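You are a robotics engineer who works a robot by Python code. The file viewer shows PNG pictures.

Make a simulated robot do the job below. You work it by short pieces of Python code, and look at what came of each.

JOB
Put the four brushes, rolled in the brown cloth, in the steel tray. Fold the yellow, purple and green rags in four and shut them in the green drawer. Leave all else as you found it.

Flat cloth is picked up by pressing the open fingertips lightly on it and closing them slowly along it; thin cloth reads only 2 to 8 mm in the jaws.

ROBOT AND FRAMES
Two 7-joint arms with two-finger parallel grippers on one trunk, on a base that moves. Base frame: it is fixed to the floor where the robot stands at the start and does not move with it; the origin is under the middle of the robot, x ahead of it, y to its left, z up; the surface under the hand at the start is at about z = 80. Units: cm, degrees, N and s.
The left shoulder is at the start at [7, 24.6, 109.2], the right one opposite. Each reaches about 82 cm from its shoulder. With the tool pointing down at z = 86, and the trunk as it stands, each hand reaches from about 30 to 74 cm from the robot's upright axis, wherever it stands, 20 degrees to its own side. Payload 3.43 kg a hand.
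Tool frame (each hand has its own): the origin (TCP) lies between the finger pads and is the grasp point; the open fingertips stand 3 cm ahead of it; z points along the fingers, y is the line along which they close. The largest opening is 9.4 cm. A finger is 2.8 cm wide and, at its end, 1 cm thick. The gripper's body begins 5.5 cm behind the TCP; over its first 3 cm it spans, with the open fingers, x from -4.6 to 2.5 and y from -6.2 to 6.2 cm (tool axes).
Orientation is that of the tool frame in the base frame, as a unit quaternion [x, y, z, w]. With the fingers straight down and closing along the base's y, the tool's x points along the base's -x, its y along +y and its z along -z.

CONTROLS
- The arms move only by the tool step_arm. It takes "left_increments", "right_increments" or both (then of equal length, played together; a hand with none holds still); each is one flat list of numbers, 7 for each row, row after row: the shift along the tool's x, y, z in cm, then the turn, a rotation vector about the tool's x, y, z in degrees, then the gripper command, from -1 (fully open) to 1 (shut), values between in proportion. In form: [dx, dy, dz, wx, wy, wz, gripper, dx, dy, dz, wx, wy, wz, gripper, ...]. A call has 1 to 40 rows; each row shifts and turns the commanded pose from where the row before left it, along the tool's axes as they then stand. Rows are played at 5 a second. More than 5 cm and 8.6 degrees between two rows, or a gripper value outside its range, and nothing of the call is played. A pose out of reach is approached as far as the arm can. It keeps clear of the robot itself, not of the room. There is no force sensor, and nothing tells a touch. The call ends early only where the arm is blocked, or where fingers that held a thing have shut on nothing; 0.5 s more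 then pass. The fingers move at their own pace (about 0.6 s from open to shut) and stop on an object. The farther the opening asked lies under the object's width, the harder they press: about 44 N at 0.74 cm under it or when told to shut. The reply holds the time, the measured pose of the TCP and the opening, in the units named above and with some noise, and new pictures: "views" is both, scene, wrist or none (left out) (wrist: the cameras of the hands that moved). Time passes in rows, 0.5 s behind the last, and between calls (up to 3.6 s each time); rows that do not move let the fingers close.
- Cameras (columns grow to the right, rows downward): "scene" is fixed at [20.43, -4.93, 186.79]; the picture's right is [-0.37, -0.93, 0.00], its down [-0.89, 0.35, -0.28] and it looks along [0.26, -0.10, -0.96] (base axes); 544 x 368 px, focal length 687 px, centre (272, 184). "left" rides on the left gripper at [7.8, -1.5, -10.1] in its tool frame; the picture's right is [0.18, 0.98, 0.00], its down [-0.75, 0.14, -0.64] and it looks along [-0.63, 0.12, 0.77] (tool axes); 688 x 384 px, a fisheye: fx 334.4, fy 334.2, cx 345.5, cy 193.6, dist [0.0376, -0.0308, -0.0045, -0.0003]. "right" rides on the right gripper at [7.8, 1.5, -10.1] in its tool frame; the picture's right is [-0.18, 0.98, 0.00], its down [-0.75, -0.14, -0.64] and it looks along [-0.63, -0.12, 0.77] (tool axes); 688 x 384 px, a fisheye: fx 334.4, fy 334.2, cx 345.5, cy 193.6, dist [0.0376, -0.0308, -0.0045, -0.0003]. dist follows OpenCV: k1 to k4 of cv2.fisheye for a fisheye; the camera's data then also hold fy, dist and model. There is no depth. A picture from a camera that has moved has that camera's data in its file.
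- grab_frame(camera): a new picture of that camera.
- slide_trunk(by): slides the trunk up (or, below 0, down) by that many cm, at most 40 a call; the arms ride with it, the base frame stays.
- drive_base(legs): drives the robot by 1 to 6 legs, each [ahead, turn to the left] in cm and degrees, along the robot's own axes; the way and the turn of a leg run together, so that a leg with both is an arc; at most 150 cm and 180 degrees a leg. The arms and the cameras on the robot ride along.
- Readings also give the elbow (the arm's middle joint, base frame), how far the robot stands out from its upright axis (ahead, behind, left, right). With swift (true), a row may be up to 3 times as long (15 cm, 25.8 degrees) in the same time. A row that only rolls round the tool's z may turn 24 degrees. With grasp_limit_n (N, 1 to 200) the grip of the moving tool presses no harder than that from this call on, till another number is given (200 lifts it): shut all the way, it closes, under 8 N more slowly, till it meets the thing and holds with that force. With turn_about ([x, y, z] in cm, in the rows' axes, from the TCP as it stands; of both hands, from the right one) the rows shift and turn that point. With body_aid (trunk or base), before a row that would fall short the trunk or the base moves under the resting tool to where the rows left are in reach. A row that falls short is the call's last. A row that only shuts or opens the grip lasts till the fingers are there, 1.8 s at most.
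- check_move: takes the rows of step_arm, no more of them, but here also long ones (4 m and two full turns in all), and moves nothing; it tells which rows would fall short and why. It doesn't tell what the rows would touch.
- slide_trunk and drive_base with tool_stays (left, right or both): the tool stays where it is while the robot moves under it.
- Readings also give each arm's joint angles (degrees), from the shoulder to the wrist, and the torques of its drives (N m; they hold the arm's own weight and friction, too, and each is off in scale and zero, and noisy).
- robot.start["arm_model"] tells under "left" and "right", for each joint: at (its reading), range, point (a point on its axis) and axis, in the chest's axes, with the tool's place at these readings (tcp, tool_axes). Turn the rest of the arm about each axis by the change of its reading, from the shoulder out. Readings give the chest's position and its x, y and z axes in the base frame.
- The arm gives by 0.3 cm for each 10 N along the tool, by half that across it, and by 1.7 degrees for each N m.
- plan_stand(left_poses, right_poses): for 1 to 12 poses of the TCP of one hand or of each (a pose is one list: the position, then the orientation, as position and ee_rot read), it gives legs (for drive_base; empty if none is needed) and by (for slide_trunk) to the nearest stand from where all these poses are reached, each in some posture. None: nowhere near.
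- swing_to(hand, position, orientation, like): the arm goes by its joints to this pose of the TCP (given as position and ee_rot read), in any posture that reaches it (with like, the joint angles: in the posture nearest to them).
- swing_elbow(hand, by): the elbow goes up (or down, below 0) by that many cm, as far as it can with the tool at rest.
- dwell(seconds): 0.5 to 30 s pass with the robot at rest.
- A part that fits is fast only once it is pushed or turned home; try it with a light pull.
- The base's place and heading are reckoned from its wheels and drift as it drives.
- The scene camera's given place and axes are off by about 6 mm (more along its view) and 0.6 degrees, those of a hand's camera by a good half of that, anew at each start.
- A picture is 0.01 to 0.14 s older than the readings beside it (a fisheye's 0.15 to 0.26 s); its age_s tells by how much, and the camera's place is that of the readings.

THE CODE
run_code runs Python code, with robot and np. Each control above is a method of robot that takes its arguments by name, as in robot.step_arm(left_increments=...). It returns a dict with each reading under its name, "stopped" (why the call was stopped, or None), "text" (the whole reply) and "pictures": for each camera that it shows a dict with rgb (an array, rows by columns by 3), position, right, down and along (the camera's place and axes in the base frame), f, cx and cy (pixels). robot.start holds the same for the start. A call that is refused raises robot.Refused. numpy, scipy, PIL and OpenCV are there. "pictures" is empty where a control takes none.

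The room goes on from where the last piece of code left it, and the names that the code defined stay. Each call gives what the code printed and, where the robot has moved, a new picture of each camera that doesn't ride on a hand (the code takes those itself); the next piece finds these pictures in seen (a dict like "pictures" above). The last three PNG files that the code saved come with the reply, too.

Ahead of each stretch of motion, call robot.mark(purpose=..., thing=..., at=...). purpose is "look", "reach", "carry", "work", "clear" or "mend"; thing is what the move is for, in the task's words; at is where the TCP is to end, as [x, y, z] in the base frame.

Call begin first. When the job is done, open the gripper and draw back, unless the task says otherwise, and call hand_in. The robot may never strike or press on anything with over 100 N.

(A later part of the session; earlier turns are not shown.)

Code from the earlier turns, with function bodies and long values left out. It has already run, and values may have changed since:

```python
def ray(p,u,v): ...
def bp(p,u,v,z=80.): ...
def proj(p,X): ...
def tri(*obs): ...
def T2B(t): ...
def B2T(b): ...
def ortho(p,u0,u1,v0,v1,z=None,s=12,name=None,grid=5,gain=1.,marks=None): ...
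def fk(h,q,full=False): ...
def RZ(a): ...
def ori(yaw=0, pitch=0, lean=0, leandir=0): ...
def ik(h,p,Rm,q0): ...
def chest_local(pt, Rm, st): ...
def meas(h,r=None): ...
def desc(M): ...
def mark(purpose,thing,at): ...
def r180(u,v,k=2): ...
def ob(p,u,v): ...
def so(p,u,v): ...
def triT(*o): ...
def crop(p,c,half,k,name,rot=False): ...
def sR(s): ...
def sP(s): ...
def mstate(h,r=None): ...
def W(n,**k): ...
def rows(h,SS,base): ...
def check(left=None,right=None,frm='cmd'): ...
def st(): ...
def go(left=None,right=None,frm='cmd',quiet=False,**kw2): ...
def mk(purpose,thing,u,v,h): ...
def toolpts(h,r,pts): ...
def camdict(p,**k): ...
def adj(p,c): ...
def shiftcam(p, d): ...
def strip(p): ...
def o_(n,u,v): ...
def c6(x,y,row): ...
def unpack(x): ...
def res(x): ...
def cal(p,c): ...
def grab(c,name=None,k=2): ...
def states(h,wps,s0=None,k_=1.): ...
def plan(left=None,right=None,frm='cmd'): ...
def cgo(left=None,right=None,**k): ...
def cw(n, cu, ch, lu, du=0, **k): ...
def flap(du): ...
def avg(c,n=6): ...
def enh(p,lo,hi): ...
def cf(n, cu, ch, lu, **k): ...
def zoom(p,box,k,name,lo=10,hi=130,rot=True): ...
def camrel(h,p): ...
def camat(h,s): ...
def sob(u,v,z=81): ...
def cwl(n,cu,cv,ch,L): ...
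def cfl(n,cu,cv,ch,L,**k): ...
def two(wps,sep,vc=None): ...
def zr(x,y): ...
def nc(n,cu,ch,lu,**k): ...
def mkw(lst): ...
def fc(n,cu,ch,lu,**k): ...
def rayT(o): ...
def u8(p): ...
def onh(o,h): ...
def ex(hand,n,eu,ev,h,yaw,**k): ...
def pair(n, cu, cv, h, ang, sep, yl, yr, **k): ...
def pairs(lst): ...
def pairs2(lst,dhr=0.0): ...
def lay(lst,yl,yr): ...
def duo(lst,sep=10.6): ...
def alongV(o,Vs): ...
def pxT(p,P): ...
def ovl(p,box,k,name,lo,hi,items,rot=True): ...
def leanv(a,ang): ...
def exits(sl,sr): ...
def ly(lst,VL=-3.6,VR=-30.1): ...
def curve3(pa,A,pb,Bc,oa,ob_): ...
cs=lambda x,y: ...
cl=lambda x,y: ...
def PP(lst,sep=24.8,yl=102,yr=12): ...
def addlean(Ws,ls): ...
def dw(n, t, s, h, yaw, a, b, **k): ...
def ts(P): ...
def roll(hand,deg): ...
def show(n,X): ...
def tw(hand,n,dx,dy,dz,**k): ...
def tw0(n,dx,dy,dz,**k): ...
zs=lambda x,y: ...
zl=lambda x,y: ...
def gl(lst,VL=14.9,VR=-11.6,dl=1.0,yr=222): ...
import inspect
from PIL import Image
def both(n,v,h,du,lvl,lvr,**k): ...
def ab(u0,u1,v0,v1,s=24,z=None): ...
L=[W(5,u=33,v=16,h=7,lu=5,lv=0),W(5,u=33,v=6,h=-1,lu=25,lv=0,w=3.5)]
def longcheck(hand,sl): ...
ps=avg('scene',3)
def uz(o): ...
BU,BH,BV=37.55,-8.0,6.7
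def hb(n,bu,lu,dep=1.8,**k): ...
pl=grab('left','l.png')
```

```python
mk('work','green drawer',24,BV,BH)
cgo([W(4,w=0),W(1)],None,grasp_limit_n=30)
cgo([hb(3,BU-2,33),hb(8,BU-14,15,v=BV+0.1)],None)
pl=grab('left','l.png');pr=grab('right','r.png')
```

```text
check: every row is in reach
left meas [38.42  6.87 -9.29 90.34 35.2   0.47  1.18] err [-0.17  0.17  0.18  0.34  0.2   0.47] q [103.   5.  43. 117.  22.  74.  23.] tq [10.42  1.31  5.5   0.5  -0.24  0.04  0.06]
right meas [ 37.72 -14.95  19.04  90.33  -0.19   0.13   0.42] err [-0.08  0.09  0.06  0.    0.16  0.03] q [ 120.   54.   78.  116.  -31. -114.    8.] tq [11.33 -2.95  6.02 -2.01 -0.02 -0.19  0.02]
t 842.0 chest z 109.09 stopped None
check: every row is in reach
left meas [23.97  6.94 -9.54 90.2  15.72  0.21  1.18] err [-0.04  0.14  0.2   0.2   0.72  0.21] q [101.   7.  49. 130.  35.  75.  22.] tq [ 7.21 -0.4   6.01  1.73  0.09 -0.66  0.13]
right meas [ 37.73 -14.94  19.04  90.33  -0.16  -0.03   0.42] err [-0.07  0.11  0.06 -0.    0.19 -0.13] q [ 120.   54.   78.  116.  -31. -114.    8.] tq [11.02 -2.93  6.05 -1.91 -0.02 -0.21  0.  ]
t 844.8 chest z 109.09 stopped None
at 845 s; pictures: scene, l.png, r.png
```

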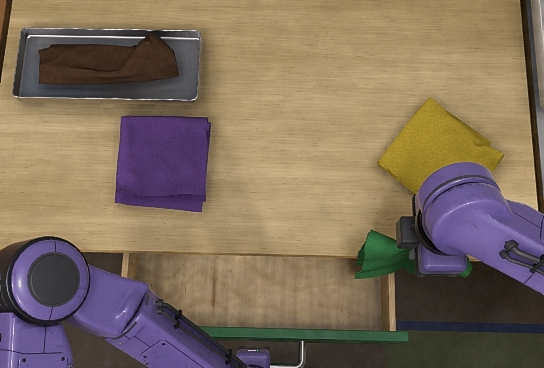

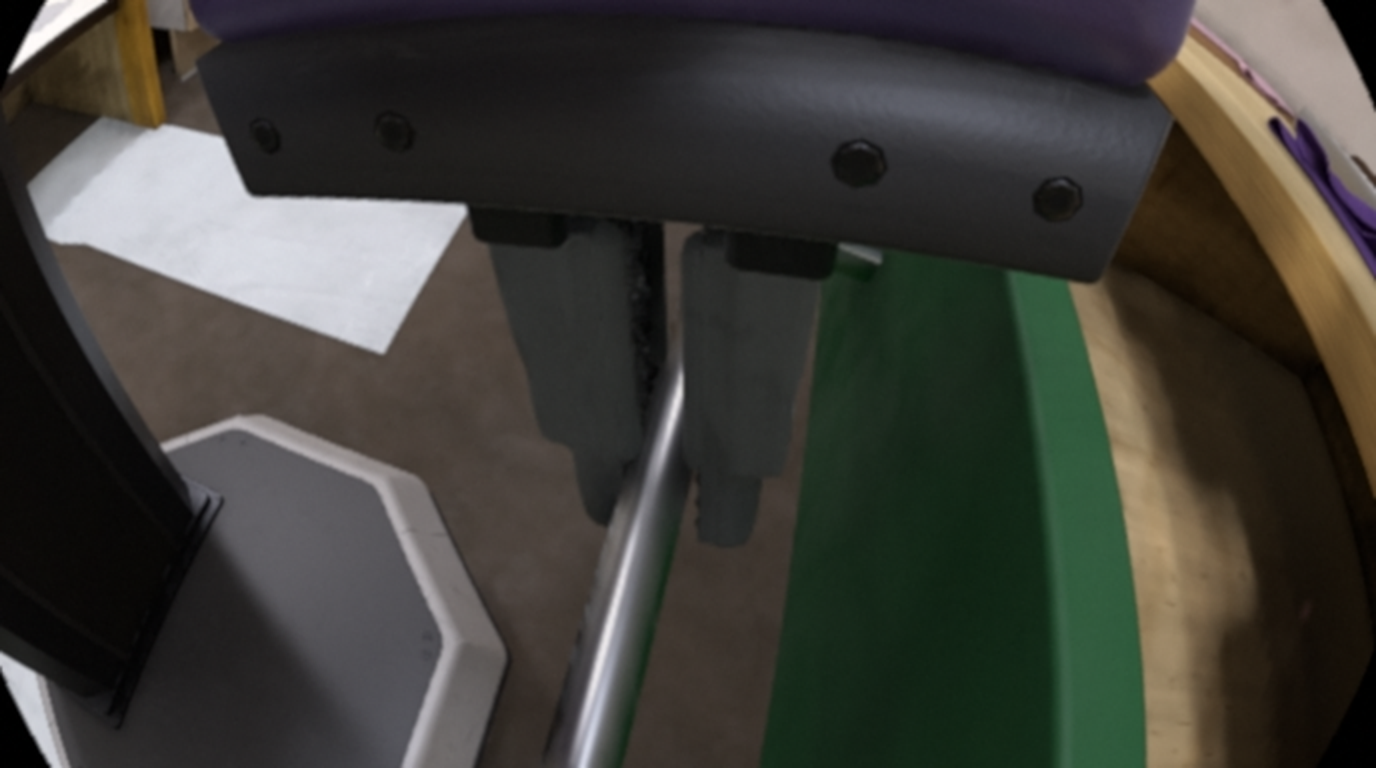

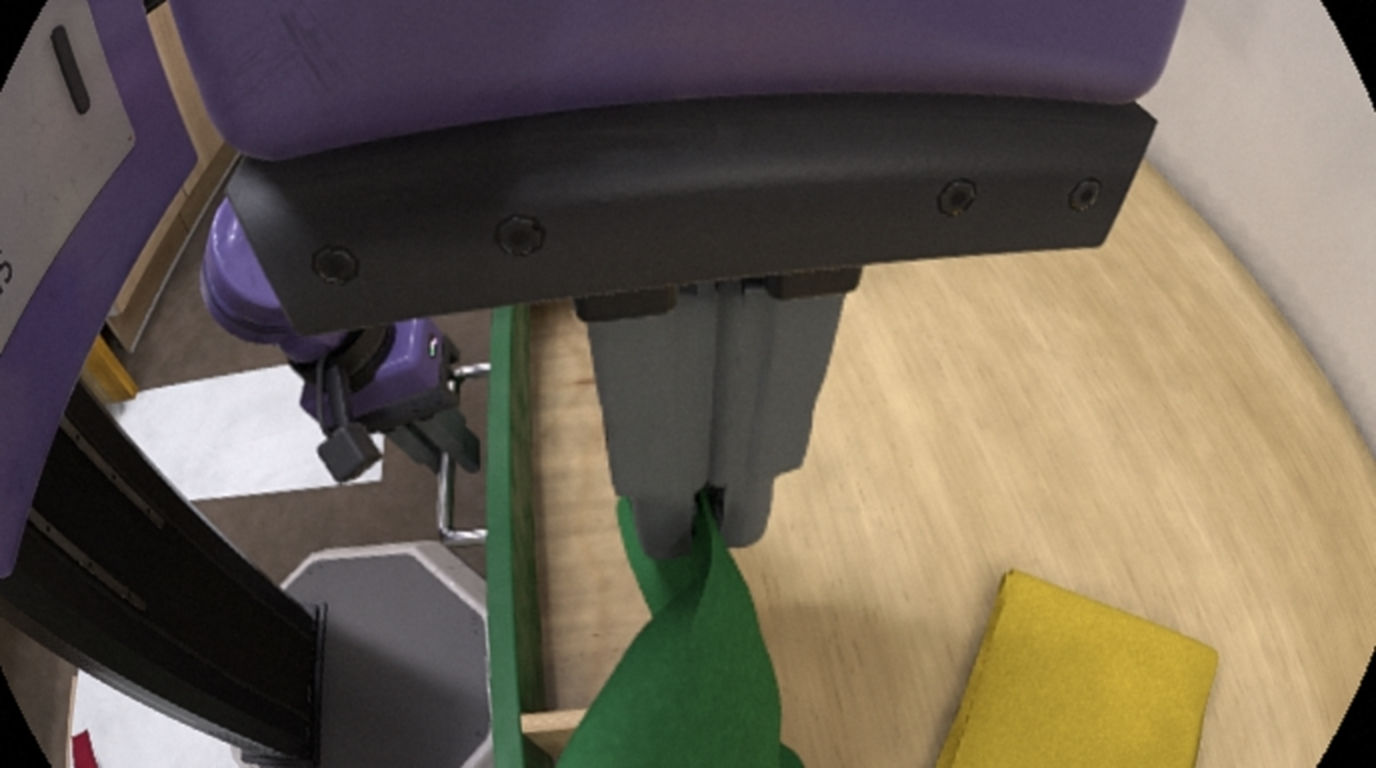

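```python
ps=avg('scene',3)
zoom(ps,(220,480,840,736),4,'z.png',0,255,False)
Image.fromarray(np.clip(np.array(Image.open('l.png')).astype(float)*2,0,255).astype(np.uint8)).save('l2.png')
print('back corner',[onh(ob(pl,1305,378),h) for h in(-9,-10,-11,-12)])
print('left wall foot',[onh(ob(pl,1200,310),h) for h in(-9,-10,-11,-12)])
print('top outer by left',[onh(ob(pl,1050,560),h) for h in(-2,-3,-4)])
print('top inner by left',[onh(ob(pl,1130,560),h) for h in(-2,-3,-4)])
print('top outer by right',[onh(ob(pr,487,560),h) for h in(-2,-3,-4)])
print('top inner by right',[onh(ob(pr,512,560),h) for h in(-2,-3,-4)])
print('front foot by right',[onh(ob(pr,535,560),h) for h in(-9,-10,-11,-12)])
print('side wall top by right',[onh(ob(pr,550,712),h) for h in(-2,-3,-4,-5)],[onh(ob(pr,550,730),h) for h in(-2,-3,-4,-5)])
```

```text
back corner [array([60.4, 24.8, 71. ]), array([63.6, 27. , 70. ]), array([66.8, 29.1, 69. ]), array([70. , 31.2, 68. ])]
left wall foot [array([48.3, 24.4, 71. ]), array([50.5, 26.5, 70. ]), array([52.7, 28.6, 69. ]), array([54.9, 30.7, 68. ])]
top outer by left [array([27. ,  2.7, 78. ]), array([28. ,  3.4, 77. ]), array([28.9,  4. , 76. ])]
top inner by left [array([28.4,  3. , 78. ]), array([29.6,  3.7, 77. ]), array([30.9,  4.5, 76. ])]
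top outer by right [array([28. , -5.4, 78. ]), array([27.7, -4.9, 77. ]), array([27.5, -4.4, 76. ])]
top inner by right [array([29.4, -5.6, 78. ]), array([29.2, -5.1, 77. ]), array([29. , -4.6, 76. ])]
front foot by right [array([29.6, -2.4, 71. ]), array([29.5, -1.9, 70. ]), array([29.3, -1.4, 69. ]), array([29.2, -0.9, 68. ])]
side wall top by right [array([ 30.9, -14.6,  78. ]), array([ 30.7, -14.3,  77. ]), array([ 30.6, -14.1,  76. ]), array([ 30.4, -13.9,  75. ])] [array([ 30.8, -15.5,  78. ]), array([ 30.6, -15.3,  77. ]), array([ 30.4, -15.1,  76. ]), array([ 30.3, -14.9,  75. ])]
at 845 s; pictures: z.png, l2.png
```

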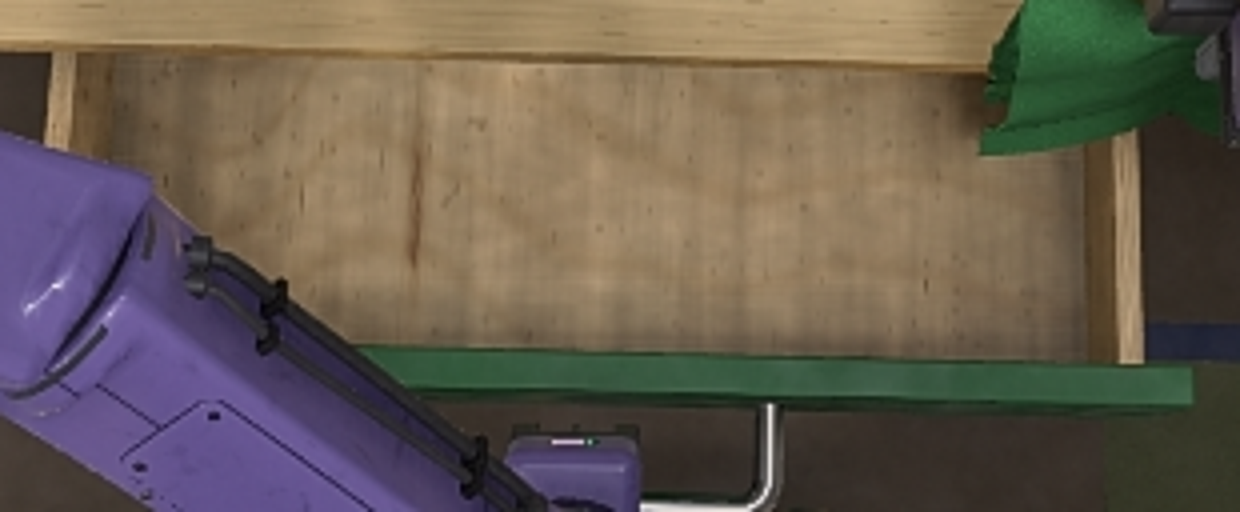

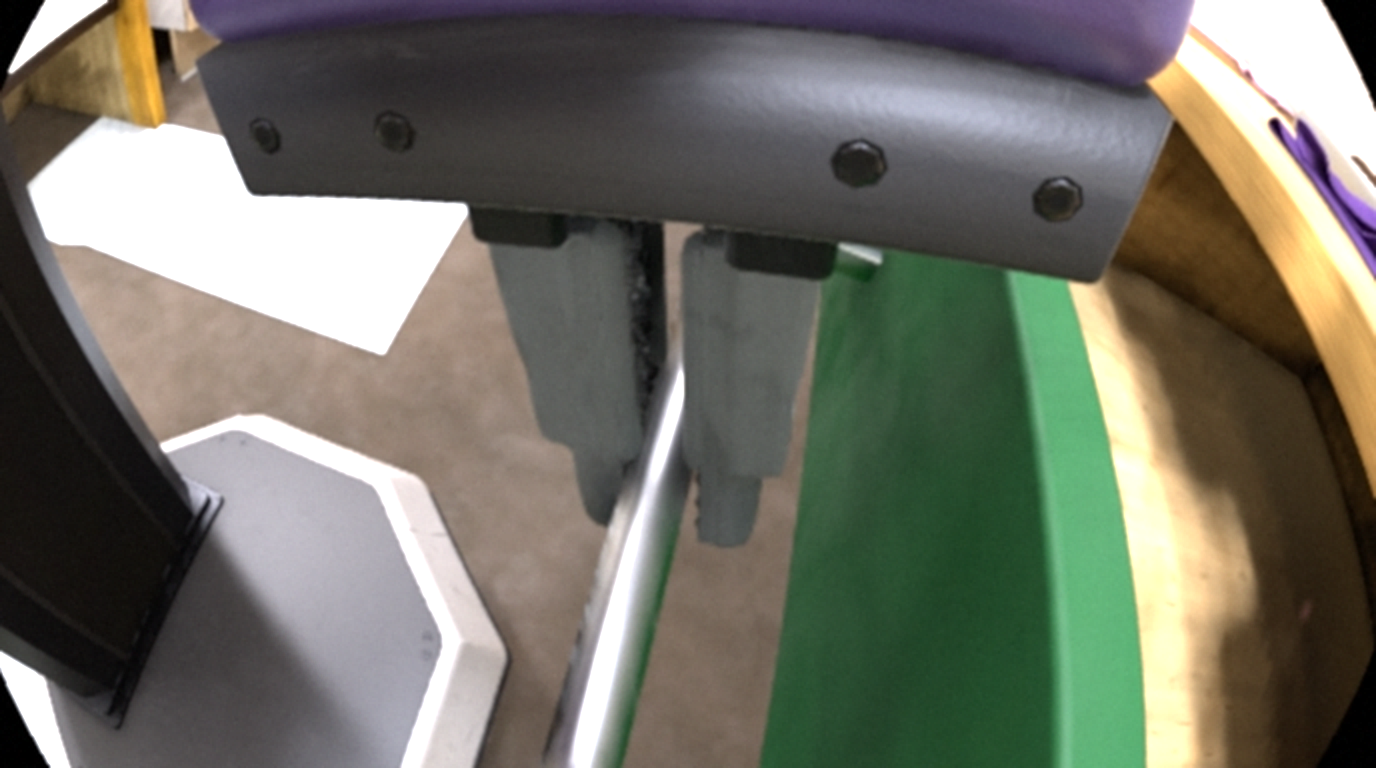

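```python
def zs(x,y): return so(ps,220+x/2,480+y/2)
print('left foot',[onh(zs(110,100),h) for h in(-10,-11,-12)],'left top in',[onh(zs(73,100),h) for h in(-3,-4,-5)])
print('right foot',[onh(zs(1086,250),h) for h in(-10,-11,-12)],'right top in',[onh(zs(1115,250),h) for h in(-3,-4,-5)])
print('front',onh(zs(700,355),-2.8),onh(zs(700,393),-2.8),onh(zs(1192,385),-2.8))
```

```text
left foot [array([40.3, 27.7, 70. ]), array([40.5, 27.9, 69. ]), array([40.7, 28.1, 68. ])] left top in [array([39.1, 27.8, 77. ]), array([39.3, 28. , 76. ]), array([39.5, 28.2, 75. ])]
right foot [array([ 34.4, -14.3,  70. ]), array([ 34.6, -14.4,  69. ]), array([ 34.7, -14.6,  68. ])] right top in [array([ 33.7, -14.4,  77. ]), array([ 33.8, -14.5,  76. ]), array([ 33.9, -14.7,  75. ])]
front [29.3  2.2 77.2] [27.8  2.2 77.2] [ 28.4 -17.2  77.2]
at 845 s; pictures: none, as the robot has not moved
```

```python
mk('work','green drawer',13,BV,BH)
cgo([hb(5,BU-20,5,1.6,v=BV+0.15),hb(6,BU-24.5,-2,1.4,v=BV+0.2)],None)
pl=grab('left','l.png');pr=grab('right','r.png')
```

```text
check: every row is in reach
left meas [12.85  7.   -9.48 90.33 -1.69  0.15  1.18] err [-0.15  0.1  -0.08  0.33  0.31  0.15] q [ 94.   8.  53. 136.  46.  73.  22.] tq [ 7.35 -0.28  8.1   2.72 -0.02 -0.92  0.19]
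right meas [ 37.76 -14.91  19.03  90.33  -0.16  -0.03   0.42] err [-0.04  0.14  0.05 -0.    0.19 -0.13] q [ 120.   54.   78.  116.  -31. -114.    8.] tq [11.01 -2.7   6.19 -1.97  0.   -0.17  0.01]
t 847.5 chest z 109.09 stopped None
at 847 s; pictures: scene, l.png, r.png
```

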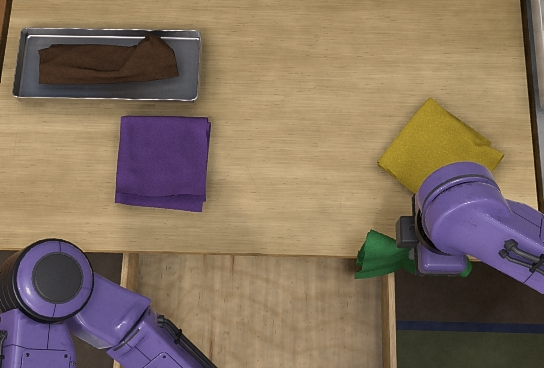

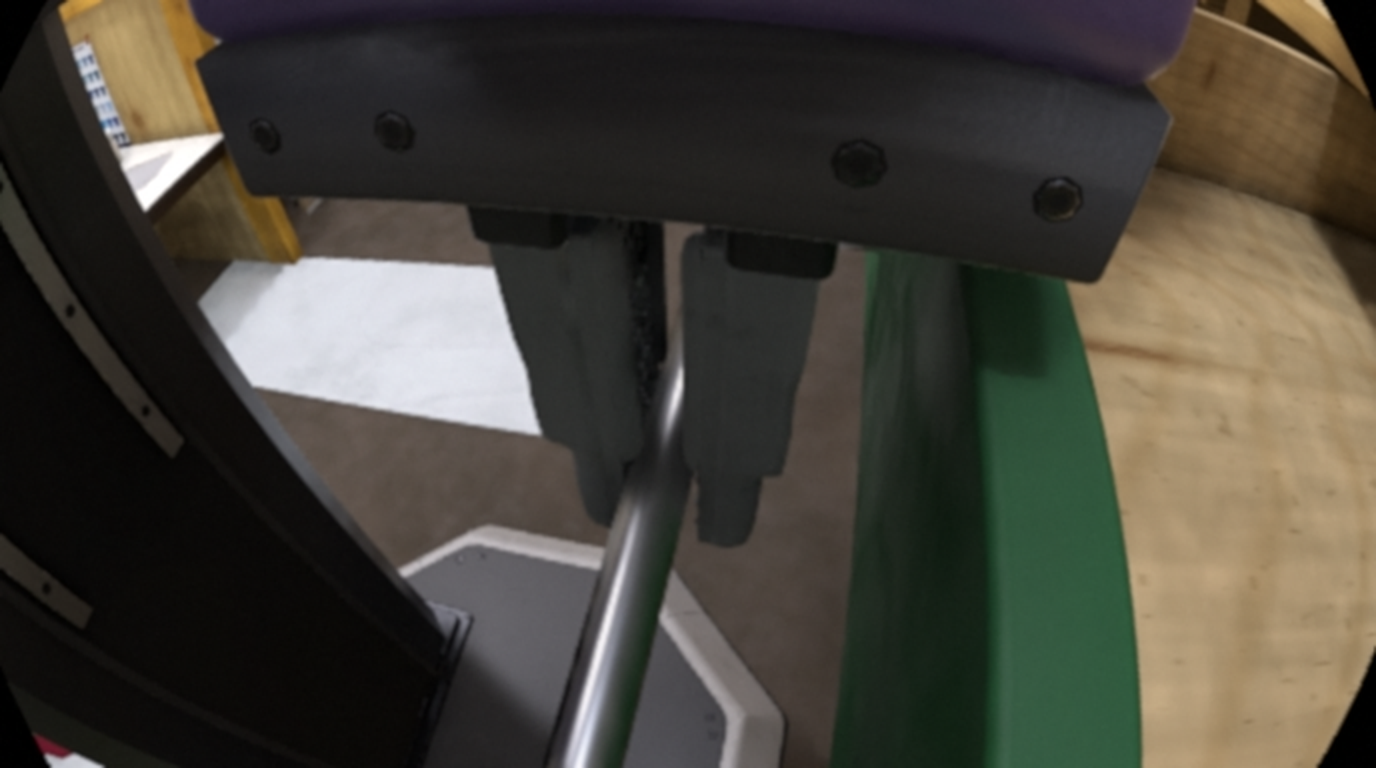

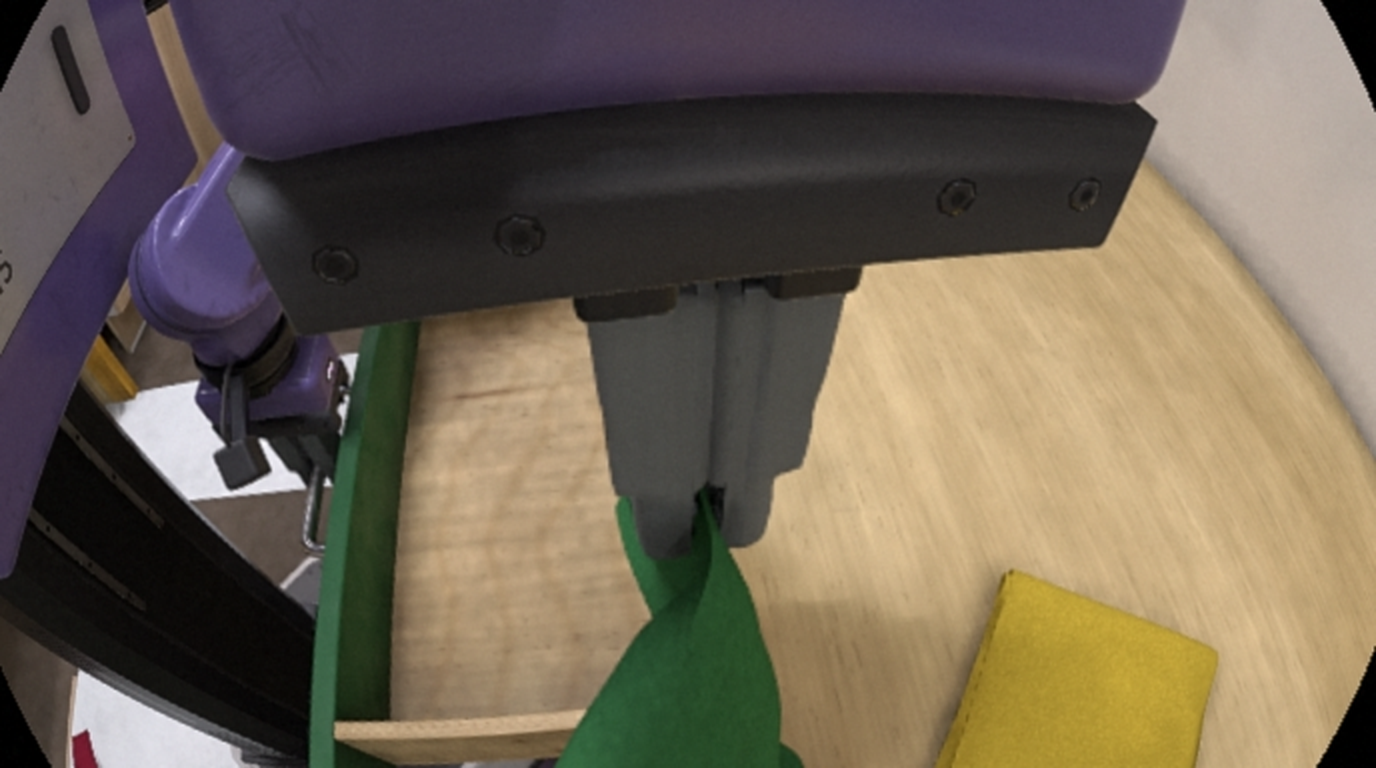

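```python
L=[W(3,w=3.2),W(4,u=13.2,h=-3.5,lu=-14),W(3,u=17,v=8,h=1.5,lu=-14,yaw=100),W(6,u=31,v=19,h=6,lu=-5,lv=0,yaw=148),W(15,u=36,v=27,h=6,lu=0,lv=-8,yaw=268,w=3.8)]
R=[W(14),W(9,u=33.5,v=0,h=16,lu=0,lv=0,yaw=90),W(8,u=33,v=6.75,h=8)]
r=check(L,R)
```

```text
check: every row is in reach
at 847 s; pictures: scene
```

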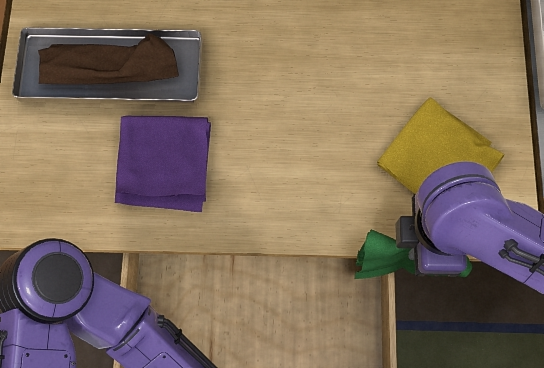

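```python
L=[W(3,w=2.3),W(4,u=12.9,h=-4.5,lu=-9),W(2,u=13.5,v=7.2,h=-1,lu=-15,yaw=92),W(2,u=18,v=9,h=2,lu=-14,yaw=102),W(6,u=31,v=19,h=6,lu=-5,lv=0,yaw=148),W(15,u=36,v=27,h=6,lu=0,lv=-8,yaw=268,w=3.8)]
R=[W(15),W(9,u=33.5,v=0,h=16,lu=0,lv=0,yaw=90),W(8,u=33,v=6.75,h=8)]
mk('carry','green rag',33,6.75,8)
cgo(L,R)
pl=grab('left','l.png');pr=grab('right','r.png')
```

```text
check: every row is in reach
left meas [ 35.55  27.14   6.11 268.71   0.05  -8.08   3.68] err [-0.45  0.14  0.11  0.71  0.05 -0.08] q [112.  72.  65. 127.  71.  91. 114.] tq [ 9.05 -3.7   7.82 -0.09 -0.06 -0.14  0.02]
right meas [32.83  6.8   8.05 89.92  0.1  -0.06  0.42] err [-0.17  0.05  0.05 -0.08  0.1  -0.06] q [109.  15.  76. 109. -49. -90.  26.] tq [13.05  1.01  6.29 -1.15  0.05 -0.21  0.03]
t 856.5 chest z 109.04 stopped None
at 857 s; pictures: scene, l.png, r.png
```

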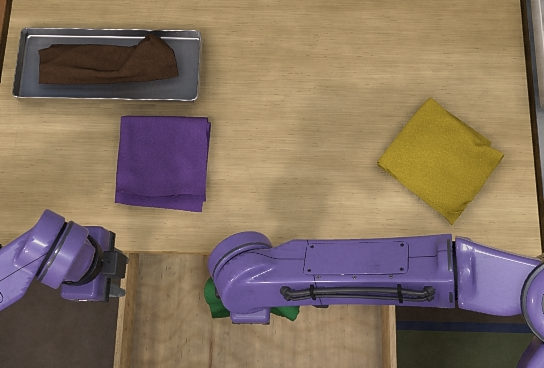

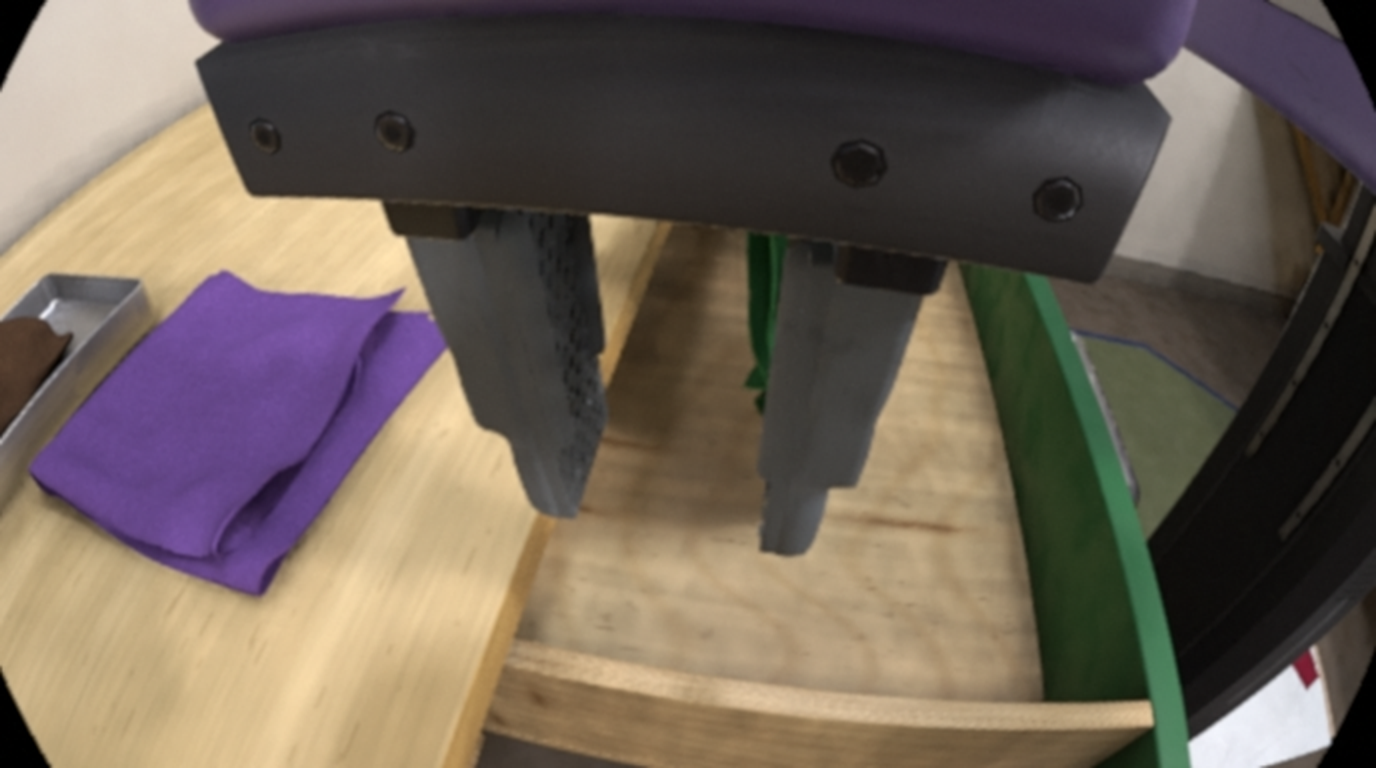

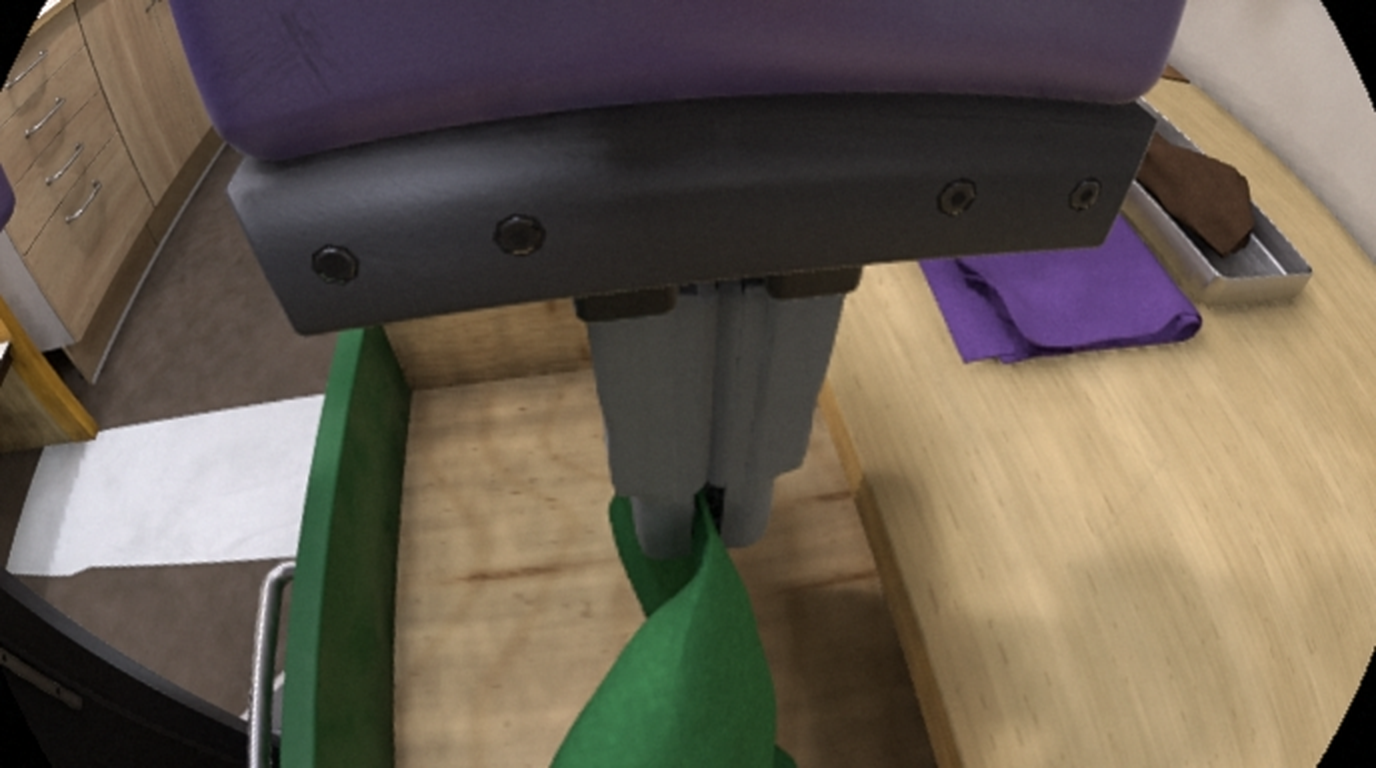

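```python
print(alongV(ob(pl,745,386),[14,12,10]),alongV(ob(pl,762,412),[14,12,10]))
print('front foot left cam',[onh(ob(pl,1042,690),h) for h in(-10,-10.7,-11.4)])
print('corner right cam',[onh(ob(pr,411,388),h) for h in(-10,-10.7,-11.4)])
print('front foot right cam',[onh(ob(pr,395,700),h) for h in(-10,-10.7,-11.4)])
print('knot end',triT([ob(pl,950,527),ob(pr,472,577)]))
zoom(avg('left',4),(660,200,900,460),6,'z.png',0,140,True)
```

```text
[array([34.5, 14. , 77.2]), array([34.6, 12. , 75.4]), array([34.6, 10. , 73.6])] [array([33.6, 14. , 75.7]), array([33.6, 12. , 73.8]), array([33.5, 10. , 71.9])]
front foot left cam [array([18.9, 24.2, 70. ]), array([18.5, 23.8, 69.3]), array([18.1, 23.5, 68.6])]
corner right cam [array([19. , 27.4, 70. ]), array([18.8, 28. , 69.3]), array([18.5, 28.6, 68.6])]
front foot right cam [array([18.9,  7.7, 70. ]), array([18.7,  7.9, 69.3]), array([18.4,  8.1, 68.6])]
Traceback (most recent call last):
  File "code256", line 6, in <module>
    print('knot end',triT([ob(pl,950,527),ob(pr,472,577)]))
                     ~~~~^^^^^^^^^^^^^^^^^^^^^^^^^^^^^^^^^
  File "code6", line 6, in triT
    X,e=tri(*o); return B2T(X),e
        ~~~^^^^
  File "code2", line 29, in tri
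    for p,u,v in obs:
        ^^^^^
ValueError: not enough values to unpack (expected 3, got 2)
at 857 s; pictures: none, as the robot has not moved
```

```python
print('knot end',triT(ob(pl,950,527),ob(pr,472,577)))
zoom(avg('left',4),(660,200,900,460),6,'z.png',0,140,True)
```

```text
knot end (array([22.73, 14.37, 69.16]), [0.19, 0.19])
at 857 s; pictures: z.png
```

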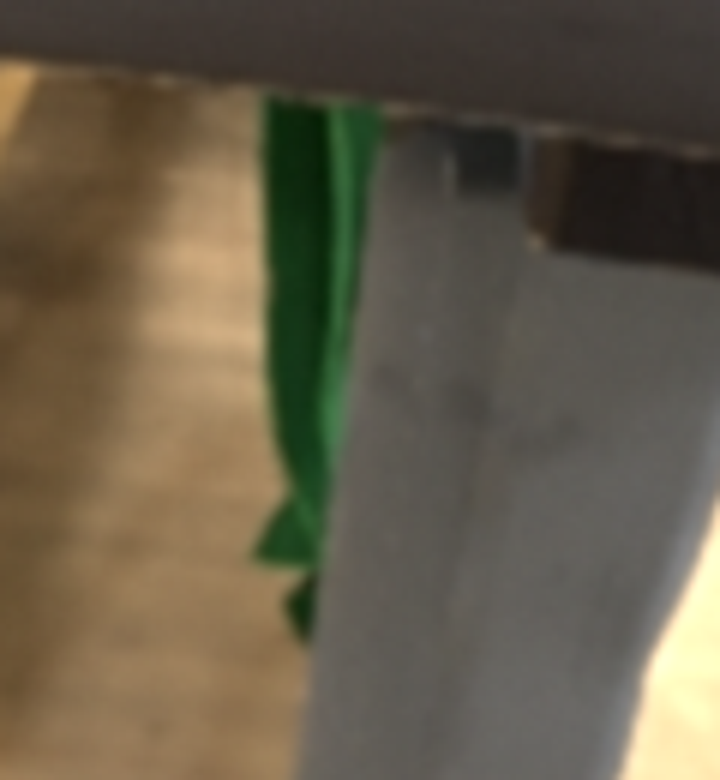

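```python
mk('carry','green rag',24,6.75,-9.7)
cgo(None,[W(4,u=38.4,h=5.0),W(3,u=36.6,h=2.3),W(4,u=32,h=-1.5)])
pl=grab('left','l.png');pr=grab('right','r.png')
```

```text
check: every row is in reach
left meas [ 35.57  27.12   6.07 268.71   0.05  -8.08   3.68] err [-0.43  0.12  0.07  0.71  0.05 -0.08] q [112.  72.  65. 127.  71.  91. 114.] tq [ 8.64 -2.84  7.78 -0.03 -0.07 -0.1   0.  ]
right meas [31.85  6.78 -1.47 89.92  0.19 -0.13  0.42] err [-0.15  0.03  0.03 -0.08  0.19 -0.13] q [ 98.  13.  69. 108. -65. -83.  28.] tq [12.8   0.38  6.19  0.31 -0.09 -0.13  0.04]
t 859.4 chest z 109.01 stopped None
at 859 s; pictures: scene, l.png, r.png
```

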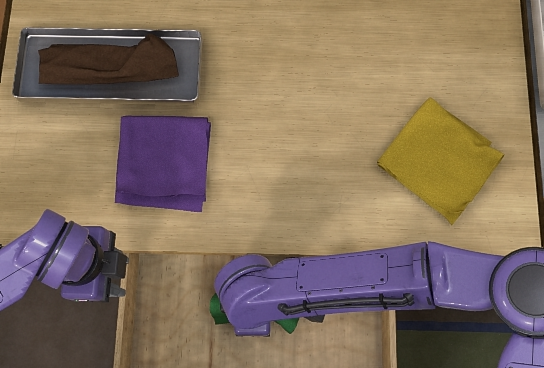

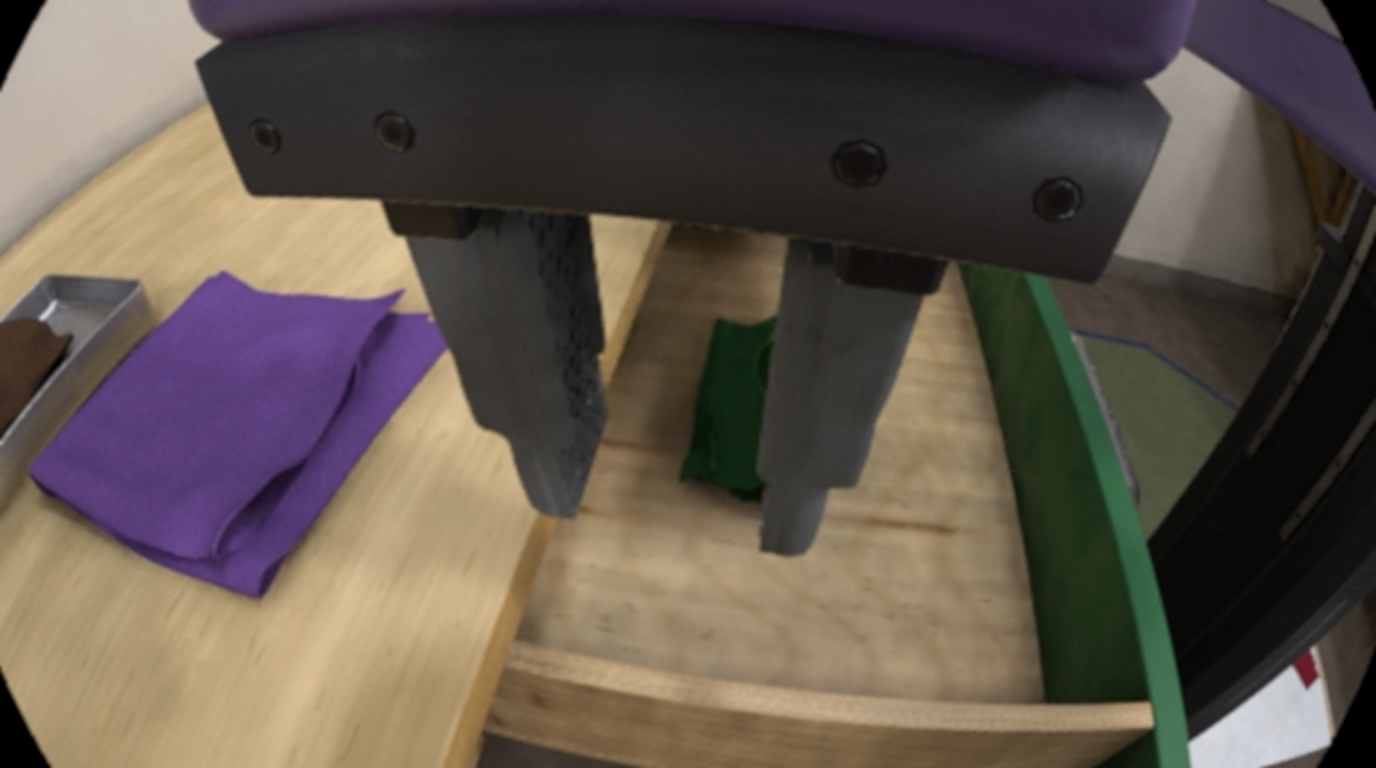

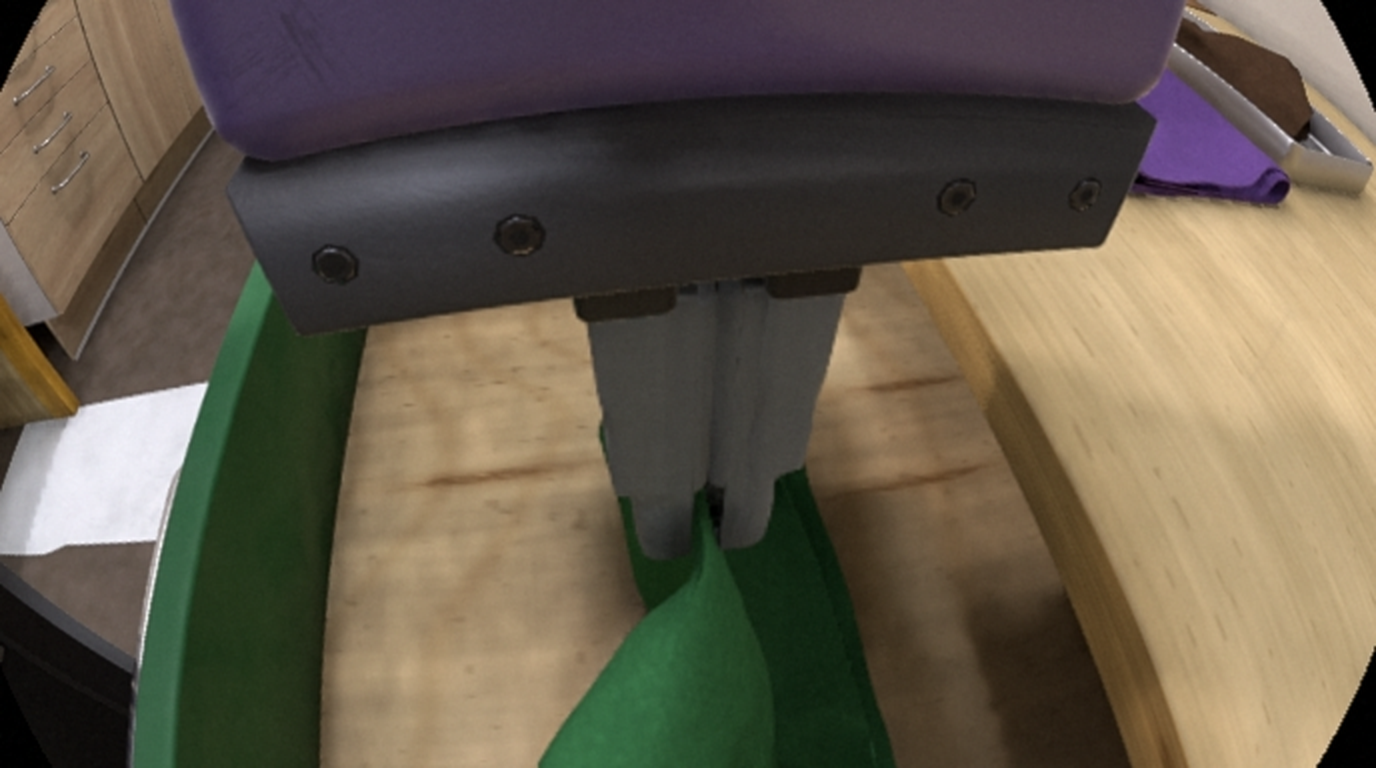

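```python
pl=avg('left',6)
zoom(pl,(640,290,860,530),8,'z.png',0,90,True)
print([onh(ob(pl,*q),-10.4) for q in [(682,480),(715,320),(730,495)]])
```

```text
[array([37.3, 13.7, 69.6]), array([37.4, -0.9, 69.6]), array([34.7, 14.2, 69.6])]
at 859 s; pictures: z.png
```

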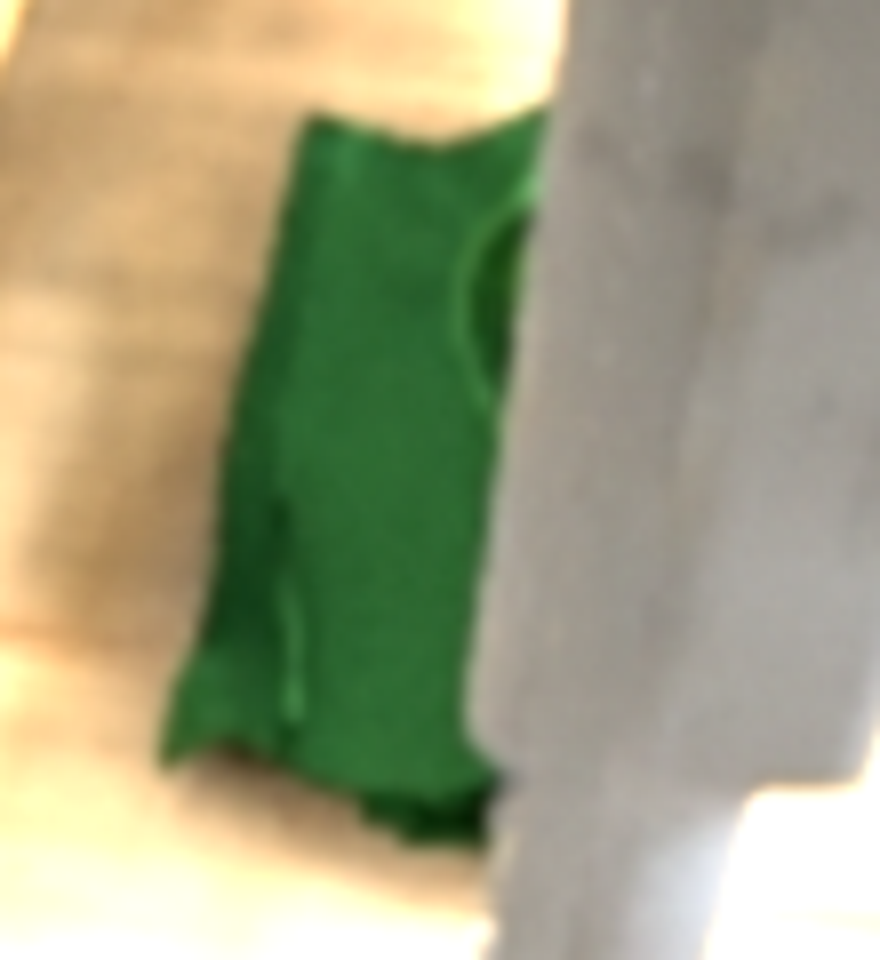

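```python
cgo(None,[W(4,u=27,h=-6),W(3,u=24.3,h=-8.8),W(2,u=23.9,h=-9.7)])
pl=avg('left',3);pr=grab('right','r0.png')
mk('clear','green rag',24,6.75,-1)
cgo(None,[W(4,u=22.9,h=-9.5,w=2.6,lu=-4),W(2,u=22.8,h=-7.5,lu=-4),W(3,u=25,h=-1,lu=0,w=3.8)])
pl=grab('left','l.png');pr=grab('right','r.png')
```

```text
check: every row is in reach
left meas [ 35.56  27.12   6.08 268.71   0.05  -8.08   3.68] err [-0.44  0.12  0.08  0.71  0.05 -0.08] q [111.  72.  66. 127.  70.  91. 114.] tq [ 8.88 -2.89  7.69  0.01 -0.08 -0.14 -0.04]
right meas [23.84  6.79 -9.64 89.92  0.19 -0.13  0.42] err [-0.06  0.04  0.06 -0.08  0.19 -0.13] q [ 90.   8.  61. 114. -82. -75.  41.] tq [10.23 -1.26  5.18  1.65 -0.06 -0.08  0.02]
t 861.5 chest z 109.14 stopped None
check: every row is in reach
left meas [ 35.56  27.12   6.08 268.71   0.05  -8.08   3.68] err [-0.44  0.12  0.08  0.71  0.05 -0.08] q [111.  72.  66. 127.  70.  91. 114.] tq [ 9.03 -2.4   7.75  0.   -0.08 -0.07 -0.03]
right meas [24.83  6.83 -0.98 89.92  0.06  0.1   3.83] err [-0.17  0.08  0.02 -0.08  0.06  0.1 ] q [101.  12.  69. 120. -67. -81.  40.] tq [11.44 -0.25  6.19  0.22  0.06 -0.28  0.01]
t 864.0 chest z 109.1 stopped None
at 864 s; pictures: scene, r0.png, l.png, r.png
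```

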